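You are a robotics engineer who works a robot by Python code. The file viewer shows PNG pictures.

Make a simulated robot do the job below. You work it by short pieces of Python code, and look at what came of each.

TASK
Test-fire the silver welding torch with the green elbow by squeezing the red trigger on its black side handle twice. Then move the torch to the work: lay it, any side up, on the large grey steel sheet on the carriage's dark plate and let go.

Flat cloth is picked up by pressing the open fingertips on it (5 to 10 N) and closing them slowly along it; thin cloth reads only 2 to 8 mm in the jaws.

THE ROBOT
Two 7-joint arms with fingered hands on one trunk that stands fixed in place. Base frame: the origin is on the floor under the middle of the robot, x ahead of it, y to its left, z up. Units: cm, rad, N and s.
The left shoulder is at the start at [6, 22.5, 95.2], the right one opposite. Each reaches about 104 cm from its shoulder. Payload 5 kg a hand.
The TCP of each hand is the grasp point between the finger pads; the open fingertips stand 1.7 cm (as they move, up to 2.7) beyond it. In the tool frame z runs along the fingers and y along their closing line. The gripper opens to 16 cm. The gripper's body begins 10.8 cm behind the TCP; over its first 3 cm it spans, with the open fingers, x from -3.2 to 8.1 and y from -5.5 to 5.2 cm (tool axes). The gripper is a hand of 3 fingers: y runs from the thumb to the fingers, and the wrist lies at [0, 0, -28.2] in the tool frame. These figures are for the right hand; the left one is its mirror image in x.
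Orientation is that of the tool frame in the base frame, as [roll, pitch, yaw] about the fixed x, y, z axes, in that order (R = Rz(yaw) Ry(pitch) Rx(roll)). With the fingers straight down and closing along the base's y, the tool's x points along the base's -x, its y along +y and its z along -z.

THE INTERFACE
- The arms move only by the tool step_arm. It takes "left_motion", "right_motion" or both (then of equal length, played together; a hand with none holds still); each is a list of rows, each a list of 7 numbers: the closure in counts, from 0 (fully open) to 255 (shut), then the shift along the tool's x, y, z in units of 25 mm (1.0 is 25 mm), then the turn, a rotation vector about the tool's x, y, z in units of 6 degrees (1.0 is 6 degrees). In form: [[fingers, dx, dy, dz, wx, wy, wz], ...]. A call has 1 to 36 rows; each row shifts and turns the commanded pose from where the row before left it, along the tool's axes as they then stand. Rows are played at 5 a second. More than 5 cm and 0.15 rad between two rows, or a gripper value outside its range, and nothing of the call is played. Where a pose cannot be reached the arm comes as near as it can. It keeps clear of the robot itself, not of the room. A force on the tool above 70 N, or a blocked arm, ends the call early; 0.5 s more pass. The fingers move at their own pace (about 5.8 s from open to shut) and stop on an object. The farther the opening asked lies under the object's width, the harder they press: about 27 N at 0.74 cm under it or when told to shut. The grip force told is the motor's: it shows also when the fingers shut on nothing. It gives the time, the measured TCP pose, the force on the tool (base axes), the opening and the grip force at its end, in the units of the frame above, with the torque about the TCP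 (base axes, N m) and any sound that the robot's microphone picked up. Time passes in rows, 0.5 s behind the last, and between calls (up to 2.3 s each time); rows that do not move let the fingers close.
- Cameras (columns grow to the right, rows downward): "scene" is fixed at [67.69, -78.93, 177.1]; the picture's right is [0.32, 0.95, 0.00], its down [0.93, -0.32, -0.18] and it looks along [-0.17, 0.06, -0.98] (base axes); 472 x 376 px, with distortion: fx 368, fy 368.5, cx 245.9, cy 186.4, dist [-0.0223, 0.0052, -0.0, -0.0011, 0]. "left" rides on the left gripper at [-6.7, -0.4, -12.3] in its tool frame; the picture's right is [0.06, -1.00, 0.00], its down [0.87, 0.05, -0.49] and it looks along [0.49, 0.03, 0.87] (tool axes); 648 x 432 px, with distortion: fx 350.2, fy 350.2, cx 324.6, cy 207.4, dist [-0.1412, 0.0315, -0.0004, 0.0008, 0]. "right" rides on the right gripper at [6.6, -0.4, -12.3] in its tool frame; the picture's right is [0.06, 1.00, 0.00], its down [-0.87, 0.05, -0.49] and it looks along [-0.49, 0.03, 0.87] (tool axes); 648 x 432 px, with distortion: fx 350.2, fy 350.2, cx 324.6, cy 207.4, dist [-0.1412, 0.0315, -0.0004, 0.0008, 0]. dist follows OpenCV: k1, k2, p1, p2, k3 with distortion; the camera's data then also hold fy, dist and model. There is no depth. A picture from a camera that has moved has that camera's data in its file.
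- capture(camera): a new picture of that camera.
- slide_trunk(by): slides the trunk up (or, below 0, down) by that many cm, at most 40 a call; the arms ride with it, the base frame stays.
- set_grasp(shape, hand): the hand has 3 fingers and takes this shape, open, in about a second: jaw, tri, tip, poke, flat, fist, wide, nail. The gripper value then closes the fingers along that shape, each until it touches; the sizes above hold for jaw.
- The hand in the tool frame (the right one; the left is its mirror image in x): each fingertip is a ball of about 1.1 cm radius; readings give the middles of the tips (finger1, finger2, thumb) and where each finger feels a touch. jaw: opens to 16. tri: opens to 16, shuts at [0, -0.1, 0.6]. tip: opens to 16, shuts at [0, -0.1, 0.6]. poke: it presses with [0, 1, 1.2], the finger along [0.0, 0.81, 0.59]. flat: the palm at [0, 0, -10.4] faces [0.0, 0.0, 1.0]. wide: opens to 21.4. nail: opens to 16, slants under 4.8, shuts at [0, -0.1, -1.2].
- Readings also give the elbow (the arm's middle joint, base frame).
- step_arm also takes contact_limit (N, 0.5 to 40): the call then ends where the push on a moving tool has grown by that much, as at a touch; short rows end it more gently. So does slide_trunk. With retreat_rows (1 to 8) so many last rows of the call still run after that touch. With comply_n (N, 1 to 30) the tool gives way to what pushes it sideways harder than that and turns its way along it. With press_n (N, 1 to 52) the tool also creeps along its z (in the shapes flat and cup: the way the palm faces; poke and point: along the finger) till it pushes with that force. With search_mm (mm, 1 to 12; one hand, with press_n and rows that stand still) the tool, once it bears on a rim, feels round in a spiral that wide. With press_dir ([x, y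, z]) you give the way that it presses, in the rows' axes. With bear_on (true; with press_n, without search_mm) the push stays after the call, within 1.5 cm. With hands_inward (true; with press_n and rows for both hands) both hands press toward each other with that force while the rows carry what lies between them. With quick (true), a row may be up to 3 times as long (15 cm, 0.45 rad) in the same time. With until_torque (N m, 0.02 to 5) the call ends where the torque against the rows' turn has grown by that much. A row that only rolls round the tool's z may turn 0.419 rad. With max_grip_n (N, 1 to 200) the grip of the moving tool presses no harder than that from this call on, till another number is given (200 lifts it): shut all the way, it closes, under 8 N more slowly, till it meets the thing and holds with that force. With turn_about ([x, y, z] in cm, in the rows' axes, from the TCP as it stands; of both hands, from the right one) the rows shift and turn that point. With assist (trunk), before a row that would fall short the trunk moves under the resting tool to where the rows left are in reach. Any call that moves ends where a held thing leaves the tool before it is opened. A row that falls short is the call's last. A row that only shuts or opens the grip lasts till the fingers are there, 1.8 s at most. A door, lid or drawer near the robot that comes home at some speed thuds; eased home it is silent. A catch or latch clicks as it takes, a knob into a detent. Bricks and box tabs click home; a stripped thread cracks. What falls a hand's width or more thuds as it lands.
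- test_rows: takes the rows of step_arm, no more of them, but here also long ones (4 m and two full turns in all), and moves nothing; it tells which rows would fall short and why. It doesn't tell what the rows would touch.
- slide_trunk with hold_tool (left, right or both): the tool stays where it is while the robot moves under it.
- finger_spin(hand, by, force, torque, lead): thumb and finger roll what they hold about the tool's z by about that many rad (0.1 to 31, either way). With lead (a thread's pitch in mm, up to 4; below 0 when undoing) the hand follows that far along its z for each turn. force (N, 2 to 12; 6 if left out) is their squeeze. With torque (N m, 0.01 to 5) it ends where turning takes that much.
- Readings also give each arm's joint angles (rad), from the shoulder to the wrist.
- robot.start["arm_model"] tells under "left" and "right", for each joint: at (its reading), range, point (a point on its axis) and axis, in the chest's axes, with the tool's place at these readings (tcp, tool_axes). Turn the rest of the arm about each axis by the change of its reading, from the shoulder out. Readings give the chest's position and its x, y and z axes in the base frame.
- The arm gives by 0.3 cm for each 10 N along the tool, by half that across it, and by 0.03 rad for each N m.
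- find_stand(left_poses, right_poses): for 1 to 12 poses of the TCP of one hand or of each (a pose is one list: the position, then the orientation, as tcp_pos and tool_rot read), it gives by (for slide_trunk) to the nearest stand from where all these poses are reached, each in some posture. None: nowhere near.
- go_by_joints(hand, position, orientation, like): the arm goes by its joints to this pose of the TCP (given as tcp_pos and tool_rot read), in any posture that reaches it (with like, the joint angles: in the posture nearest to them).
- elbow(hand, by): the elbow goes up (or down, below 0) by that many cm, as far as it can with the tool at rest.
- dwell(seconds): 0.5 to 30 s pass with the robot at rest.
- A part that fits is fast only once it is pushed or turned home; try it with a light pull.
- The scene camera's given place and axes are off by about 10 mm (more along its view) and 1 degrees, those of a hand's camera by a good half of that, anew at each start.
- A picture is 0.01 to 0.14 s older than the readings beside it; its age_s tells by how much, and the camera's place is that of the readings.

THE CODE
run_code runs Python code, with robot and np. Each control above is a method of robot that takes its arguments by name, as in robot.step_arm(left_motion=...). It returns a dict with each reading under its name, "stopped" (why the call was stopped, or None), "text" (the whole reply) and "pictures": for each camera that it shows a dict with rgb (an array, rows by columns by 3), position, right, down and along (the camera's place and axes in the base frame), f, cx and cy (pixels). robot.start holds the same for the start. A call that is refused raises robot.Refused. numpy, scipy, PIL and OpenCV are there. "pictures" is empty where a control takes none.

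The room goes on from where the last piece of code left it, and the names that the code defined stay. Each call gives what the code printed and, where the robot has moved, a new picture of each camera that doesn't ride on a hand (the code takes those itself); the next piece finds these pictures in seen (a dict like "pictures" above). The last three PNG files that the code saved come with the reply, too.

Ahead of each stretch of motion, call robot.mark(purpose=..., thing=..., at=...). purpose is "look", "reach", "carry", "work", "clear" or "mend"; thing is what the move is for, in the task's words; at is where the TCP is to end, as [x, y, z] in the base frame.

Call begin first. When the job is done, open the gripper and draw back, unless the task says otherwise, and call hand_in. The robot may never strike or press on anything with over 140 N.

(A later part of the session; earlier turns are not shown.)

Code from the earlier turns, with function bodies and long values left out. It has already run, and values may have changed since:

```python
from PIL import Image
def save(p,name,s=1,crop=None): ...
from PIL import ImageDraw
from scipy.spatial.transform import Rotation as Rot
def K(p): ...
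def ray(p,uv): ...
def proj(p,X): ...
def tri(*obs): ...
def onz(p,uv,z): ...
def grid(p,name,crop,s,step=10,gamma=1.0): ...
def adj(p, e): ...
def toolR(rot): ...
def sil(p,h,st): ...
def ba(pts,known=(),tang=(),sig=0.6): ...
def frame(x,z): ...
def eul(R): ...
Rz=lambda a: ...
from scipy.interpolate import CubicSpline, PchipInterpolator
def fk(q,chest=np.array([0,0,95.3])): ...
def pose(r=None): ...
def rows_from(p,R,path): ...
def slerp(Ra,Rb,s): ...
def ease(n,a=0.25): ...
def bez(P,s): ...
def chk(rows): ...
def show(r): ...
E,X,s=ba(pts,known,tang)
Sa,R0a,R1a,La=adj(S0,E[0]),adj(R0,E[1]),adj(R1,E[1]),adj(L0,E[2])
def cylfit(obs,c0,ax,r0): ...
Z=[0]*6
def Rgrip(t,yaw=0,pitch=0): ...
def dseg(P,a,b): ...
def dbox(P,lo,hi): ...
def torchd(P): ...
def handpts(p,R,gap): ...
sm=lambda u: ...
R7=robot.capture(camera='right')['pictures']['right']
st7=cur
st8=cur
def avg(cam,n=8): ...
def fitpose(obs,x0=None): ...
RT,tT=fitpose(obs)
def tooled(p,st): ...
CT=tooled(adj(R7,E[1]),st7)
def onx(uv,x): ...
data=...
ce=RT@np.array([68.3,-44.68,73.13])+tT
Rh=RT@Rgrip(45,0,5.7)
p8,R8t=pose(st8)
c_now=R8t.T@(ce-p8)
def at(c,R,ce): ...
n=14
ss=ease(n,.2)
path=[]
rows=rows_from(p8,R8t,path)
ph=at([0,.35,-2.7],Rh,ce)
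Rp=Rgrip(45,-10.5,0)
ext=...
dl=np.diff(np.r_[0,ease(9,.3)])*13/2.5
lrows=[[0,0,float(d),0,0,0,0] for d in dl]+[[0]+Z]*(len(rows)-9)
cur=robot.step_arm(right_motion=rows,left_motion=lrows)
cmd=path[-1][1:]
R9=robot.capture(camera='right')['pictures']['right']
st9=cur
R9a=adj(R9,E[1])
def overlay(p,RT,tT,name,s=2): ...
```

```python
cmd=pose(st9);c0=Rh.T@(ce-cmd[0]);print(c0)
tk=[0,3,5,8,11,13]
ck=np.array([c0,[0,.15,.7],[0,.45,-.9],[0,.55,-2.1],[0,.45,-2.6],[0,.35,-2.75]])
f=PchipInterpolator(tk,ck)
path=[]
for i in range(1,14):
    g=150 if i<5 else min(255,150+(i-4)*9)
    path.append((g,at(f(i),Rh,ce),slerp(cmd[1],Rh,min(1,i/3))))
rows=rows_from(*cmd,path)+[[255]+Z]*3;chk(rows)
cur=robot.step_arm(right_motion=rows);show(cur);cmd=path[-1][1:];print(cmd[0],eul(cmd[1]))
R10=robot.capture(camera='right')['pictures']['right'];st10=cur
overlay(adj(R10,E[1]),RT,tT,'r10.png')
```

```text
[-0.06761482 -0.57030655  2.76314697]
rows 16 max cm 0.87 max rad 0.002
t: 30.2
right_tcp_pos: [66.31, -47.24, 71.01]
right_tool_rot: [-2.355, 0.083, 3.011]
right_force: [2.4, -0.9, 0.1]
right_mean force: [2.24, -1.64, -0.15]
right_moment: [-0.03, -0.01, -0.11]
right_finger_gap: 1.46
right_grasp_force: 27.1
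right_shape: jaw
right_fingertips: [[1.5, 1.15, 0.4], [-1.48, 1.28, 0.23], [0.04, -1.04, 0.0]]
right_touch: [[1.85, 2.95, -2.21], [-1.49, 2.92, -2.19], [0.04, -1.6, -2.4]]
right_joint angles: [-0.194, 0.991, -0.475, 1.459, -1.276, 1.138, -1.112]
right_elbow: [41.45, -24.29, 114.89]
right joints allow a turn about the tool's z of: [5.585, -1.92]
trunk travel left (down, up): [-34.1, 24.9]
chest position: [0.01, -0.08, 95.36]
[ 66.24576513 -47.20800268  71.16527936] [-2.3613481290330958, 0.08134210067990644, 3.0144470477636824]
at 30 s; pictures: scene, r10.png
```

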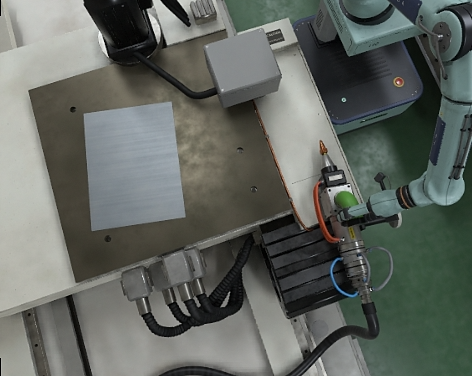

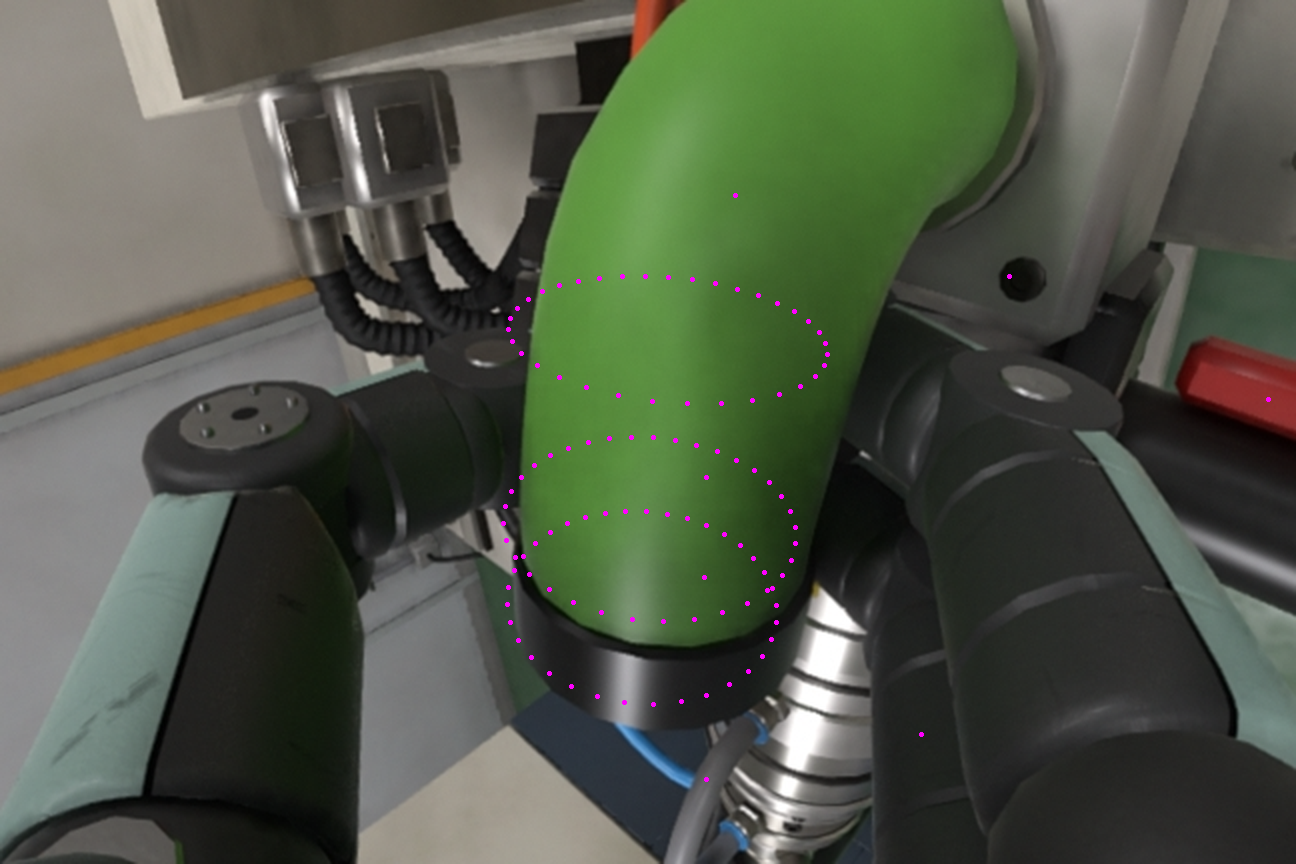

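```python
robot.mark(purpose='carry',thing='silver welding torch to the grey steel sheet',at=[27,-107,72])
def lift(d,n,**kw):
    global cur,cmd
    path=[(255,cmd[0]+np.array(d)*s,cmd[1]) for s in ease(n,.4)]
    cur=robot.step_arm(right_motion=rows_from(*cmd,path),**kw);show(cur);cmd=path[-1][1:];print('cmd',cmd[0])
lift([0,0,1.2],4)
R11=robot.capture(camera='right')['pictures']['right'];st11=cur;save(R11,'r11.png',2)
```

```text
t: 31.3
right_tcp_pos: [66.32, -47.31, 71.33]
right_tool_rot: [-2.344, 0.079, 3.009]
right_force: [7.2, 0.4, -20.6]
right_moment: [-0.57, 0.0, -0.28]
right_finger_gap: 1.34
right_grasp_force: 26.7
right_shape: jaw
right_fingertips: [[1.4, 1.55, 0.36], [-1.5, 1.61, 0.46], [0.0, -0.7, 0.02]]
right_touch: [[1.83, 3.17, -2.21], [-1.47, 3.2, -2.33], [0.04, -1.27, -2.43]]
right_joint angles: [-0.202, 0.99, -0.482, 1.461, -1.278, 1.15, -1.117]
right_elbow: [41.04, -24.38, 114.91]
right joints allow a turn about the tool's z of: [5.585, -1.745]
trunk travel left (down, up): [-34.1, 24.9]
chest position: [0.23, 0.06, 95.25]
cmd [ 66.24576513 -47.20800268  72.36527936]
at 31 s; pictures: scene, r11.png
```

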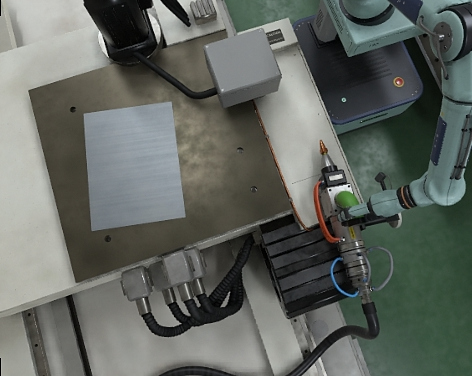

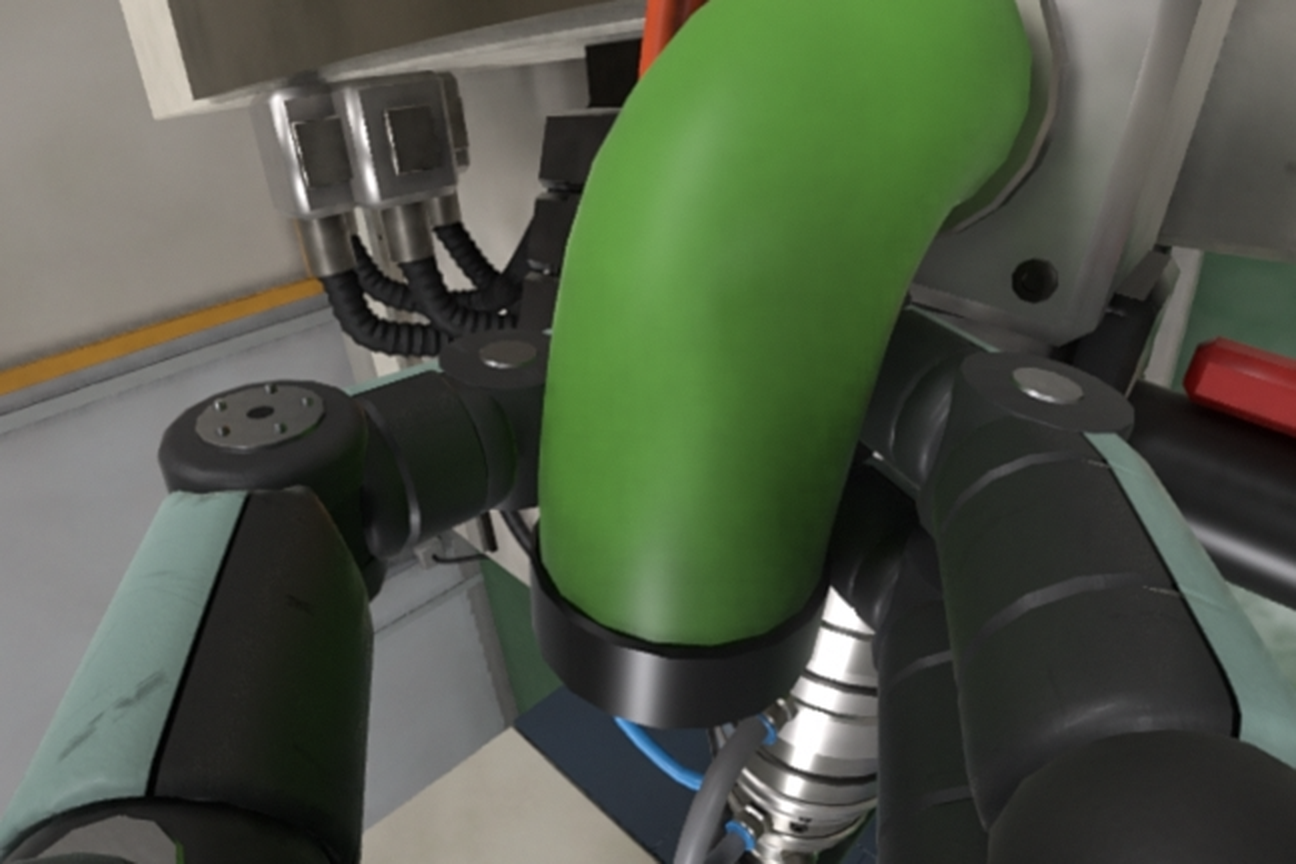

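```python
lift([0.4,0,1.8],5)
R12=robot.capture(camera='right')['pictures']['right'];st12=cur;save(R12,'r12.png',2)
S12=robot.capture(camera='scene')['pictures']['scene'];grid(S12,'a.png',(290,125,420,345),5,gamma=.6)
```

```text
t: 32.9
right_tcp_pos: [66.65, -47.39, 74.08]
right_tool_rot: [-2.324, 0.073, 3.013]
right_force: [0.4, 0.4, -34.4]
right_moment: [-1.0, 0.34, -0.02]
right_finger_gap: 1.36
right_grasp_force: 27.1
right_shape: jaw
right_fingertips: [[1.4, 1.55, 0.36], [-1.48, 1.95, 0.5], [-0.03, -0.51, -0.15]]
right_touch: [[1.53, 3.31, -2.41], [-1.55, 3.55, -2.4], [-0.02, -1.06, -2.43]]
right_joint angles: [-0.225, 0.963, -0.496, 1.445, -1.283, 1.201, -1.18]
right_elbow: [40.29, -23.39, 116.15]
right joints allow a turn about the tool's z of: [5.585, -1.745]
trunk travel left (down, up): [-34.1, 24.9]
chest position: [0.22, 0.04, 95.26]
cmd [ 66.64576513 -47.20800268  74.16527936]
at 33 s; pictures: scene, r12.png, a.png
```

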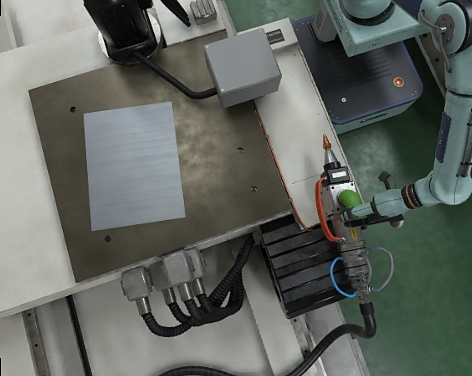

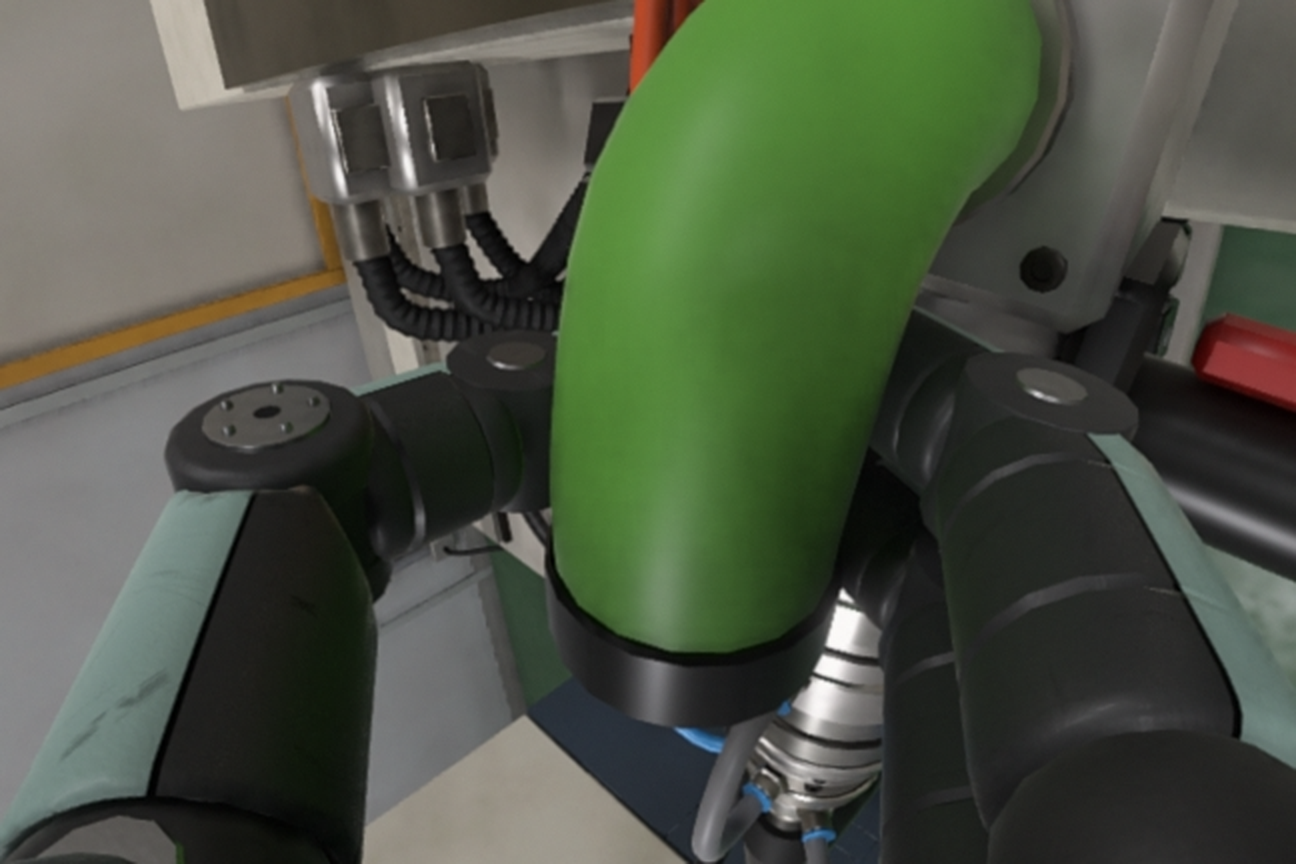

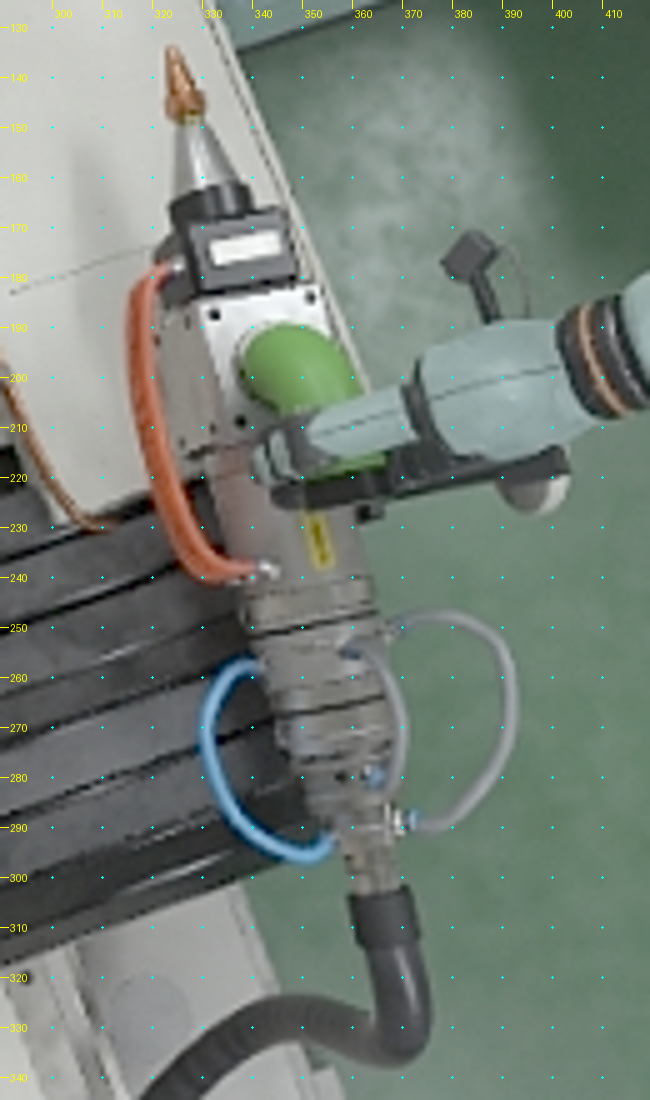

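```python
X['topfit1']=np.array([79.67,-44.48,69.24]);X['topfit2']=np.array([87.11,-44.62,69.13])
S12a,R12a=adj(S12,E[0]),adj(R12,E[1])
obs=[(S12a,'tip',(324,133.7)),(S12a,'screw_near_left',(351.6,184)),(S12a,'screw_near_right',(332.5,187.4)),(S12a,'screw_far_right',(337.8,208.6)),(S12a,'label',(339,174)),(S12a,'greyfit2',(372,288.3)),(S12a,'topfit1',(360,254.5)),(S12a,'topfit2',(364.5,280)),
(R12a,'screw_far_left',(521.3,134.5)),(R12a,'greyfit2',(409,417)),(R12a,'topfit2',(378,398))]
RT2,tT2=fitpose(obs)
W=lambda x,R=None,t=None:((RT2 if R is None else R)@np.array(x,float)+(tT2 if t is None else t))
keyp={'tip':X['tip'],'blockF':[59.2,-44.7,58.1],'blockR':[67.6,-44.7,58.95],'cyl':[78.5,-44.6,60.7],'discb':[70.4,-28.4,59.4],'boot':[99,-44.5,66.6],'elbow':[68.3,-44.68,73.13],'mid':[70,-44.7,63.7]}
for k,v in keyp.items():print(k,W(v).round(1))
```

```text
shift [-2.53 -0.81  2.81] rpy [-9.4  5.9 -8.9] res [1.7 0.7 0.8 0.3 1.  0.3 0.4 0.4 0.5 0.7 0.9]
tip [ 39.2 -41.7  66.7]
blockF [ 56.2 -44.6  62.1]
blockR [ 64.5 -45.8  62.1]
cyl [ 75.5 -47.1  62.7]
discb [ 69.6 -30.2  59.6]
boot [ 96.4 -49.3  66.3]
elbow [ 67.  -43.8  75.9]
mid [ 67.5 -45.5  66.5]
at 33 s; pictures: none, as the robot has not moved
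```

```python
ph12,Rh12=pose(st12)
# wanted torch pose on the sheet
Rt_goal=Rz(-10.2)@Rot.from_euler('y',5.7,degrees=True).as_matrix()
mid_goal=np.array([27.8,-105.3,60.5+4.3])
dR=Rt_goal@RT2.T
p_goal=mid_goal+dR@(ph12-W(keyp['mid']));R_goal=dR@cmd[1];print(p_goal,eul(R_goal),Rot.from_matrix(dR).as_rotvec(degrees=True))
print('tip px',proj(Sa,mid_goal+Rt_goal@(X['tip']-keyp['mid'])+[0,0,7]))
pA=np.array([58,-77,82.])
R_A=Rz(-0.7)@cmd[1]
pathA=[(255,bez([cmd[0],cmd[0]+[0,-2,9],[63,-64,82],pA],s),slerp(cmd[1],R_A,s)) for s in ease(22,.3)]
pB=p_goal+[0,0,5]
pathB=[(255,bez([pA,[52,-91,82],[38,-104,82],pB+[1,0.5,3],pB],s),slerp(R_A,R_goal,s*s)) for s in ease(28,.3)]
rows=rows_from(*cmd,pathA);chk(rows)
t=robot.test_rows(right_motion=rows_from(*cmd,pathA[1::2]+pathB[1::2]+[(255,p_goal,R_goal)]))['text'];print(t)
if t.startswith('every row'):
    cur=robot.step_arm(right_motion=rows);show(cur);cmd=pathA[-1][1:]
    R13=robot.capture(camera='right')['pictures']['right'];st13=cur;save(R13,'r13.png',2)
    S13=robot.capture(camera='scene')['pictures']['scene'];save(S13,'s13.png',3)
```

```text
[  26.63165618 -108.36293983   71.94475861] [-2.525950114501938, 0.08682498553762263, 2.9605364408337276] [ 9.23876123 -1.75229316 -2.28985564]
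tip px [[104.79447995  69.83336003]]
rows 22 max cm 2.38 max rad 0.001
every row is in reach
right fingertips at the last pose, as now bent (base frame): [[25.1, -106.9, 70.8], [28.1, -107.3, 70.9], [26.2, -108.5, 72.6]]
t: 39.0
right_tcp_pos: [57.73, -76.69, 82.09]
right_tool_rot: [-2.362, 0.078, 3.003]
right_force: [0.4, 0.7, -34.7]
right_moment: [-1.05, 0.45, 0.2]
right_finger_gap: 1.37
right_grasp_force: 27.4
right_shape: jaw
right_fingertips: [[1.4, 1.55, 0.36], [-1.48, 1.95, 0.5], [-0.03, -0.51, -0.15]]
right_touch: [[1.59, 3.28, -2.41], [-1.5, 3.67, -2.46], [-0.01, -1.09, -2.39]]
right_joint angles: [0.187, 0.689, -0.539, 1.375, -1.215, 0.902, -1.541]
right_elbow: [33.15, -39.18, 119.9]
right joints allow a turn about the tool's z of: [6.109, -1.396]
trunk travel left (down, up): [-34.1, 24.9]
chest position: [0.14, -0.15, 95.07]
at 39 s; pictures: scene, r13.png, s13.png
```

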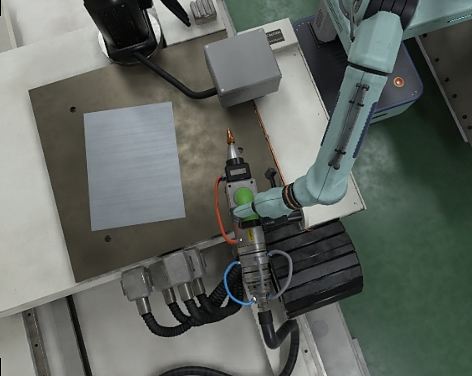

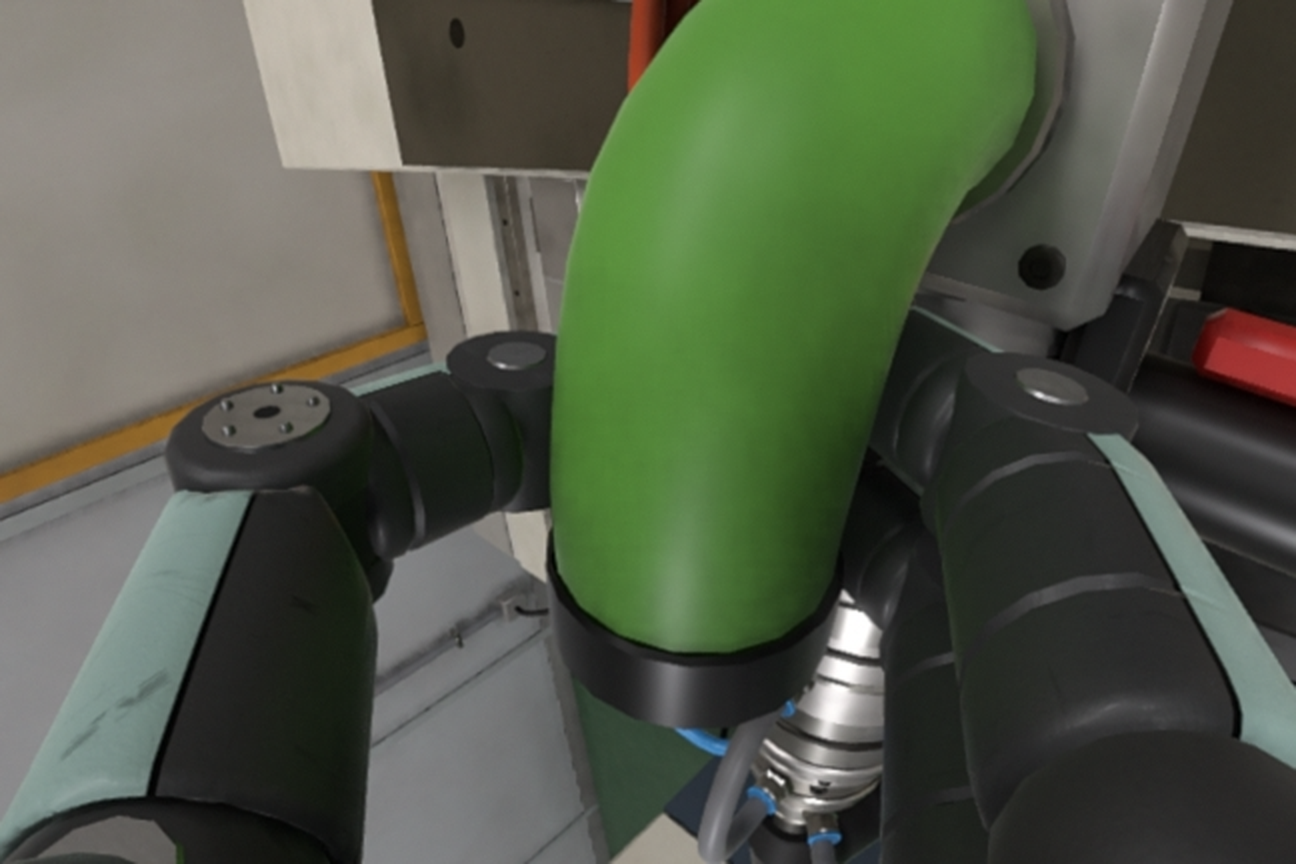

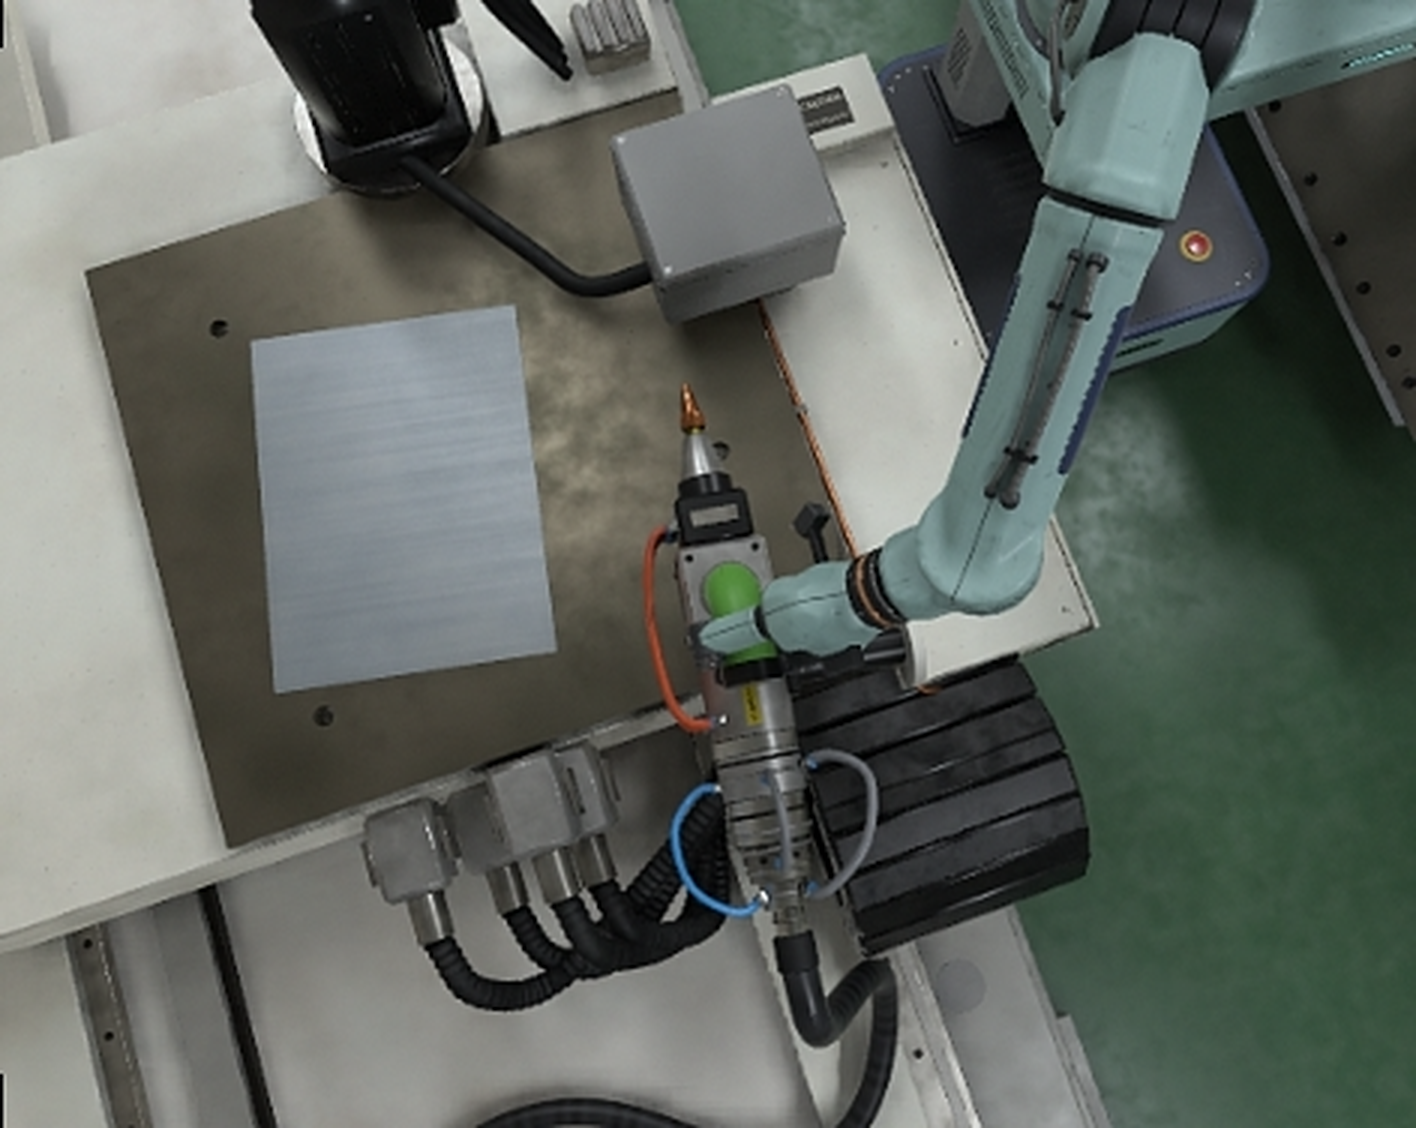

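```python
S13a,R13a=adj(S13,E[0]),adj(R13,E[1])
print('hole',tri((Sa,(107.3,238.3)),(R13a,(228.3,16.3))),'corner',tri((Sa,(75.7,282)),(R13a,(200.3,81.8))))
u3=lambda x,y:((x+.5)/3-.5,(y+.5)/3-.5)
def moved(p,sa,sb):
    pa,Ra=pose(sa);pb,Rb=pose(sb);D=Rb@Ra.T;q=dict(p);q['position']=D@(p['position']-pa)+pb
    for k in('right','down','along'):q[k]=D@p[k]
    return q
obs13=[(S13a,'tip',u3(685,384)),(S13a,'screw_near_left',u3(755,546)),(S13a,'screw_near_right',u3(688.5,558)),(S13a,'label',u3(714,515)),(S13a,'greyfit1',u3(811,763)),(S13a,'greyfit2',u3(813,887)),(S13a,'topfit1',u3(771,778)),(S13a,'topfit2',u3(783,862)),
(R13a,'screw_far_left',(520.3,133.3)),(R13a,'greyfit2',(411,418)),(R13a,'topfit2',(380.5,399.5))]
RT3,tT3=fitpose(obs13+[(moved(S12a,st12,st13),k,uv) for p,k,uv in obs if p is S12a],np.array([-11,-30,11,0,0,0.]))
for k,v in keyp.items():print(k,W(v,RT3,tT3).round(1))
ph13,Rh13=pose(st13)
dR=Rt_goal@RT3.T
mid_goal=np.array([28.2,-105.3,64.8])
p_goal=mid_goal+dR@(ph13-W(keyp['mid'],RT3,tT3));R_goal=dR@Rh13;print(p_goal,eul(R_goal),Rot.from_matrix(dR).as_rotvec(degrees=True))
print('elbow in tool',Rh13.T@(W(keyp['elbow'],RT3,tT3)-ph13))
```

```text
hole (array([  48.37, -116.55,   60.36]), [0.08, 0.08]) corner (array([  58.19, -129.15,   60.54]), [0.11, 0.11])
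shift [-11.28 -29.83  10.93] rpy [-6.3  6.  -8.7] res [2.1 1.2 1.4 1.4 2.1 1.4 2.2 1.8 2.5 1.7 1.1 1.8 0.8 0.5 0.2 1.2 0.1 0.2
 0.5]
tip [ 30.5 -70.7  74.8]
blockF [ 47.5 -73.4  70.2]
blockR [ 55.8 -74.6  70.2]
cyl [ 66.8 -76.   70.8]
discb [ 60.9 -58.9  68.5]
boot [ 87.6 -78.4  74.5]
elbow [ 58.2 -73.4  84.1]
mid [ 58.7 -74.5  74.6]
[  26.929049   -108.22928331   71.96451776] [-2.4722804090379165, 0.08296762614171604, 2.9575437145331676] [ 6.17103245 -1.2923336  -2.093828  ]
elbow in tool [-0.15629479  0.97452903 -3.80949072]
at 39 s; pictures: none, as the robot has not moved
```

```python
robot.mark(purpose='carry',thing='silver welding torch to the grey steel sheet',at=[float(x) for x in p_goal])
pB=p_goal+[0,0,3.2]
pathB=[(255,bez([pA,[52,-91,82],[39,-105,81.5],pB+[1.5,0.5,3.5],pB],s),slerp(R_A,R_goal,sm(s)**1.5)) for s in ease(28,.3)]
rows=rows_from(*cmd,pathB);chk(rows)
cur=robot.step_arm(right_motion=rows);show(cur);cmd=pathB[-1][1:];print(cmd[0],eul(cmd[1]))
R14=robot.capture(camera='right')['pictures']['right'];st14=cur;save(R14,'r14.png',2)
S14=robot.capture(camera='scene')['pictures']['scene'];save(S14,'s14.png',3)
```

```text
rows 28 max cm 2.83 max rad 0.009
t: 44.9
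right_tcp_pos: [26.51, -108.08, 75.0]
right_tool_rot: [-2.473, 0.092, 2.967]
right_force: [2.4, 1.5, -32.9]
right_moment: [-1.19, 0.14, 0.51]
right_finger_gap: 1.41
right_grasp_force: 27.5
right_shape: jaw
right_fingertips: [[1.43, 1.71, 0.5], [-1.51, 2.14, 0.53], [-0.03, -0.51, -0.15]]
right_touch: [[1.69, 3.22, -2.07], [-1.59, 3.76, -2.87], [0.03, -1.03, -2.47]]
right_joint angles: [1.194, 0.778, -0.105, 0.922, -0.682, 0.604, -2.409]
right_elbow: [16.87, -58.38, 109.7]
right joints allow a turn about the tool's z of: [6.283, -0.698]
trunk travel left (down, up): [-34.1, 24.9]
chest position: [0.07, -0.3, 95.23]
[  26.929049   -108.22928331   75.16451776] [-2.4722804090379165, 0.08296762614171604, 2.9575437145331676]
at 45 s; pictures: scene, r14.png, s14.png
```

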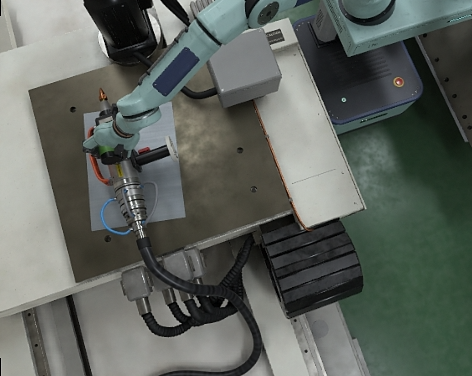

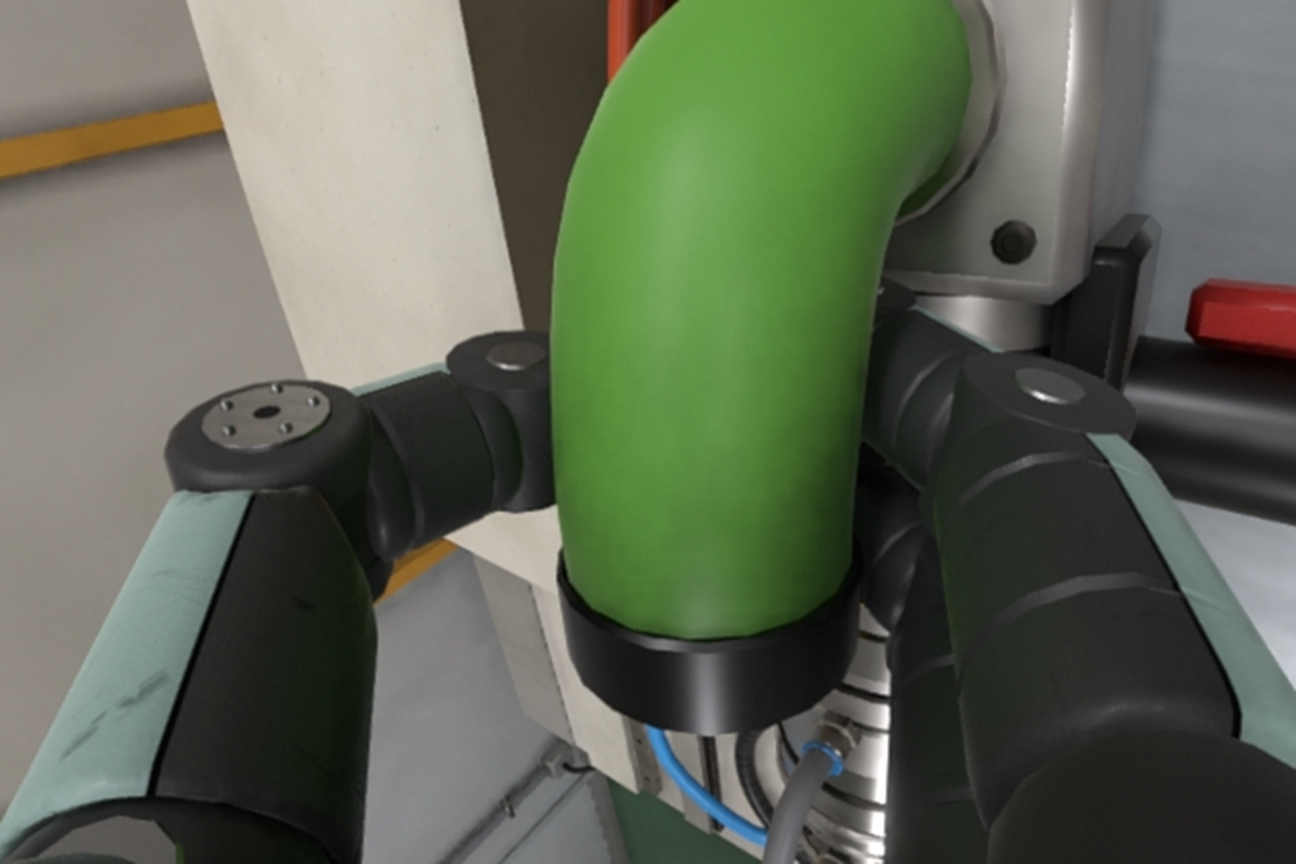

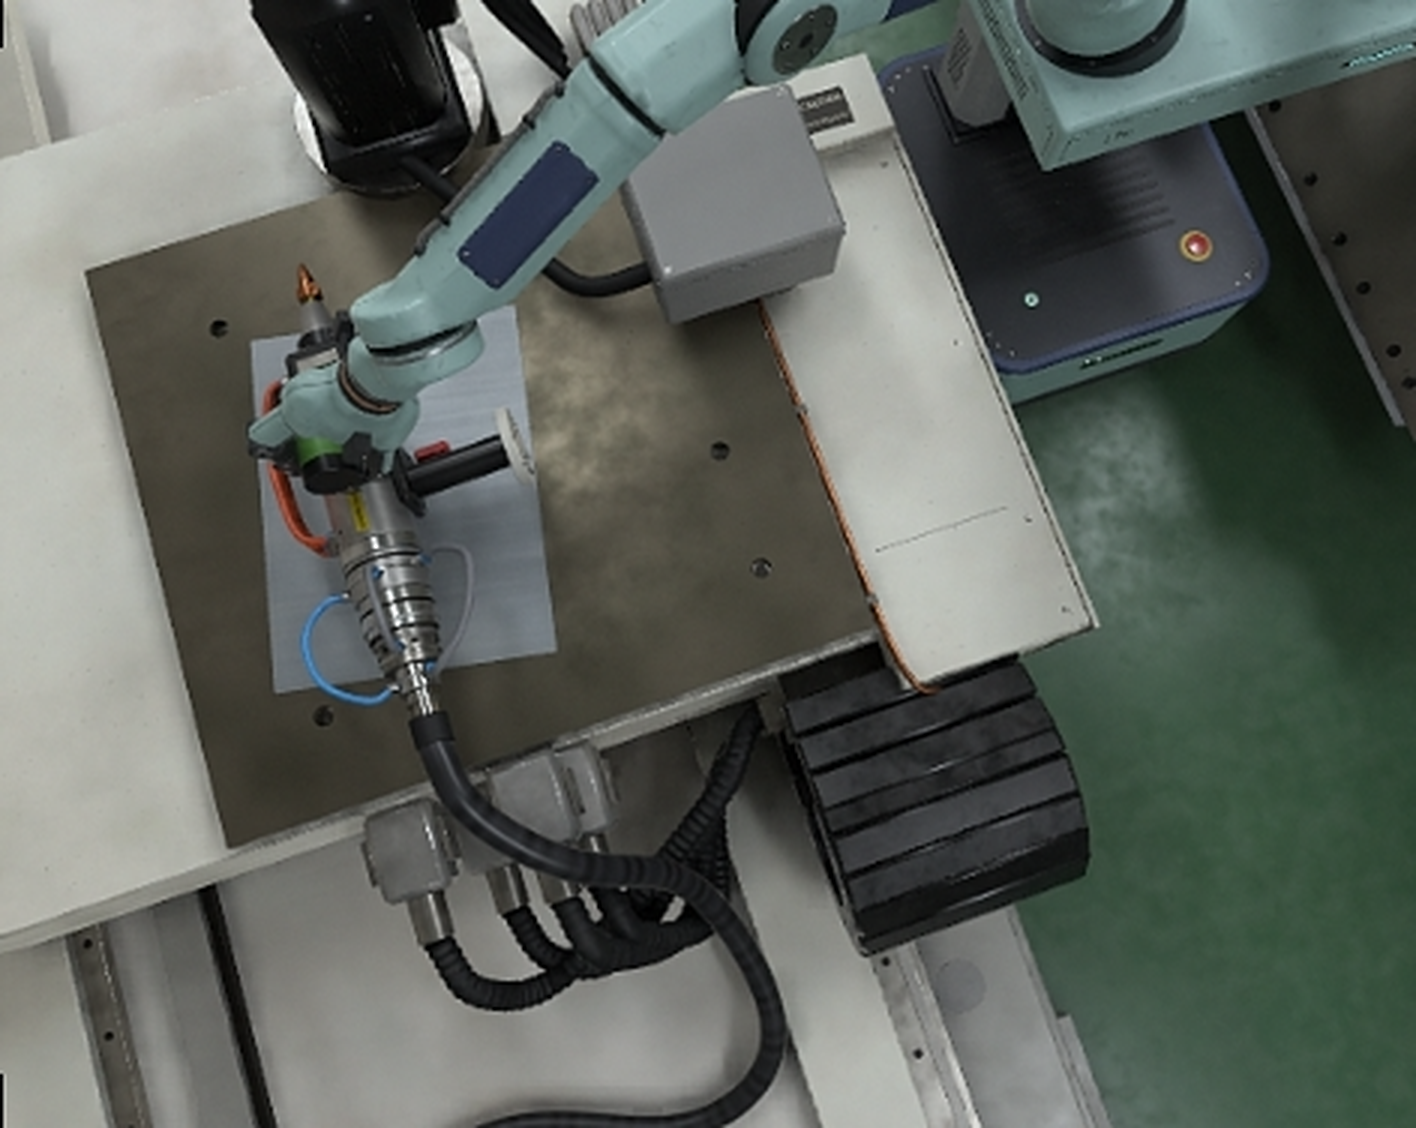

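```python
S14a,R14a=adj(S14,E[0]),adj(R14,E[1])
obs14=[(S14a,'tip',u3(303,265)),(S14a,'trigger',u3(432,451)),(S14a,'disc',u3(515,448)),(S14a,'greyfit1',u3(426,556)),(S14a,'greyfit2',u3(430,666)),(S14a,'topfit1',u3(378,573)),(S14a,'topfit2',u3(398,647)),(S14a,'bluefit1',u3(341,597)),(S14a,'bluefit2',u3(390,692)),
(R14a,'screw_far_left',(506.3,121)),(R14a,'topfit1',(411,380))]
RT4,tT4=fitpose(obs14,np.array([-42,-60,4,0,0,0.]))
for k,v in keyp.items():print(k,W(v,RT4,tT4).round(1))
overlay(R14a,RT4,tT4,'r14.png');grid(S14,'a.png',(70,80,200,260),6,gamma=.7)
```

```text
shift [-41.03 -60.05   3.35] rpy [ 3.5 -2.8  1.8] res [2.7 0.8 2.3 2.3 1.1 3.1 3.2 0.6 3.2 3.3 1.5]
tip [   0.8 -105.7   62.8]
blockF [  18.4 -104.8   60.9]
blockR [  26.8 -104.5   62.2]
cyl [  37.6 -104.2   64.5]
discb [ 29.  -88.2  63.8]
boot [  57.8 -103.8   71.4]
elbow [  26.8 -105.4   76.4]
mid [  29.  -104.8   67. ]
at 45 s; pictures: r14.png, a.png
```

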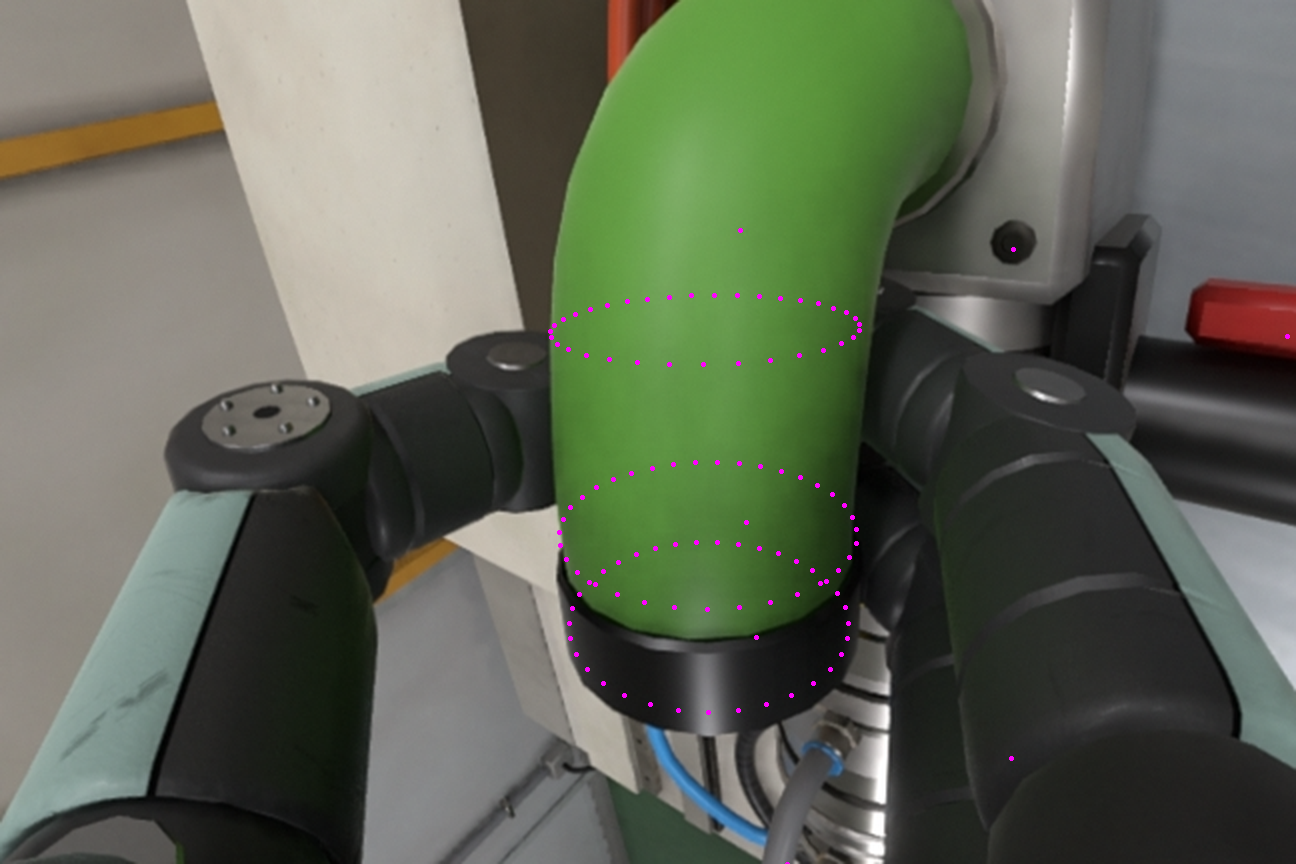

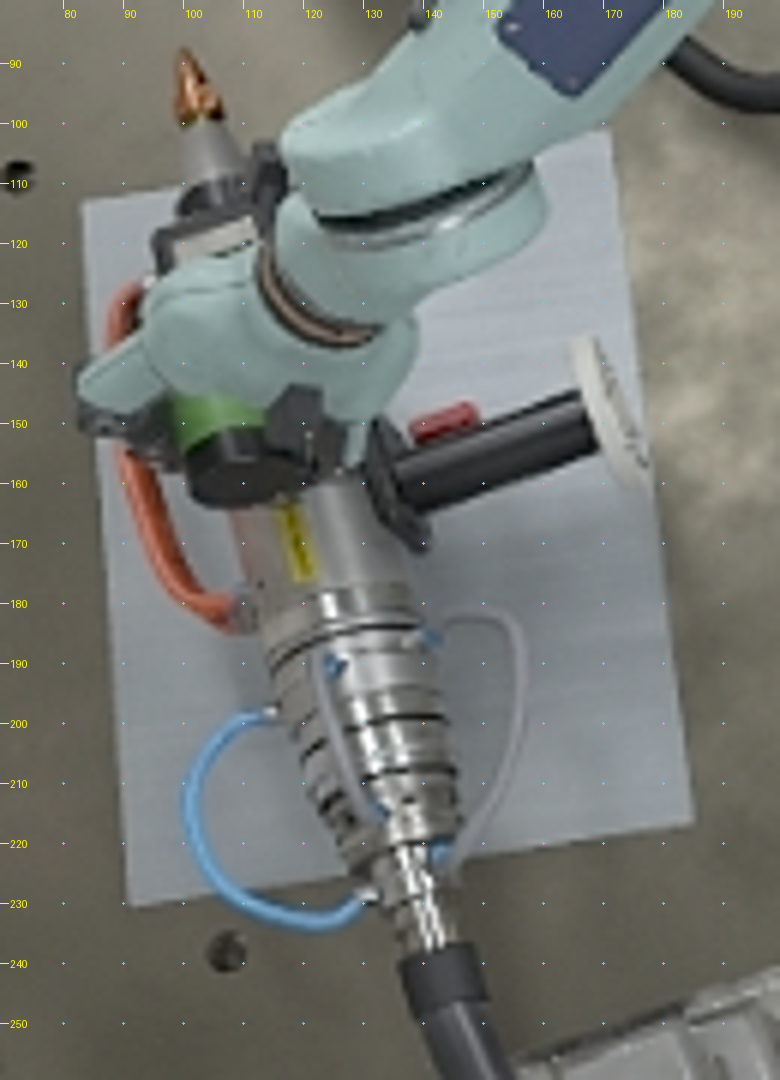

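```python
path=[(255,bez([cmd[0],cmd[0]+[.3,.1,-1.2],cmd[0]+[1.3,.4,-2.6],cmd[0]+[1.3,.4,-4.4]],s),cmd[1]) for s in np.linspace(0,1,14)[1:]]
cur=robot.step_arm(right_motion=rows_from(*cmd,path),contact_limit=27);show(cur)
R15=robot.capture(camera='right')['pictures']['right'];st15=cur;save(R15,'r15.png',2)
S15=robot.capture(camera='scene')['pictures']['scene'];grid(S15,'a.png',(70,80,200,260),6,gamma=.7)
print(path[-1][1])
```

```text
t: 48.0
right_tcp_pos: [28.07, -107.71, 72.32]
right_tool_rot: [-2.482, 0.082, 2.956]
right_force: [5.6, -1.4, -11.2]
right_moment: [-0.33, 0.37, 0.06]
right_finger_gap: 1.44
right_grasp_force: 27.2
right_shape: jaw
right_fingertips: [[1.52, 1.12, 0.28], [-1.48, 1.66, 0.38], [-0.04, -0.64, -0.06]]
right_touch: [[1.59, 2.79, -2.25], [-1.65, 3.58, -2.86], [0.08, -1.29, -2.37]]
right_joint angles: [1.166, 0.841, -0.129, 0.88, -0.695, 0.614, -2.368]
right_elbow: [18.22, -59.21, 107.63]
right joints allow a turn about the tool's z of: [6.283, -0.873]
trunk travel left (down, up): [-34.1, 24.9]
chest position: [0.01, -0.08, 95.14]
[  28.229049   -107.82928331   70.76451776]
at 48 s; pictures: scene, r15.png, a.png
```

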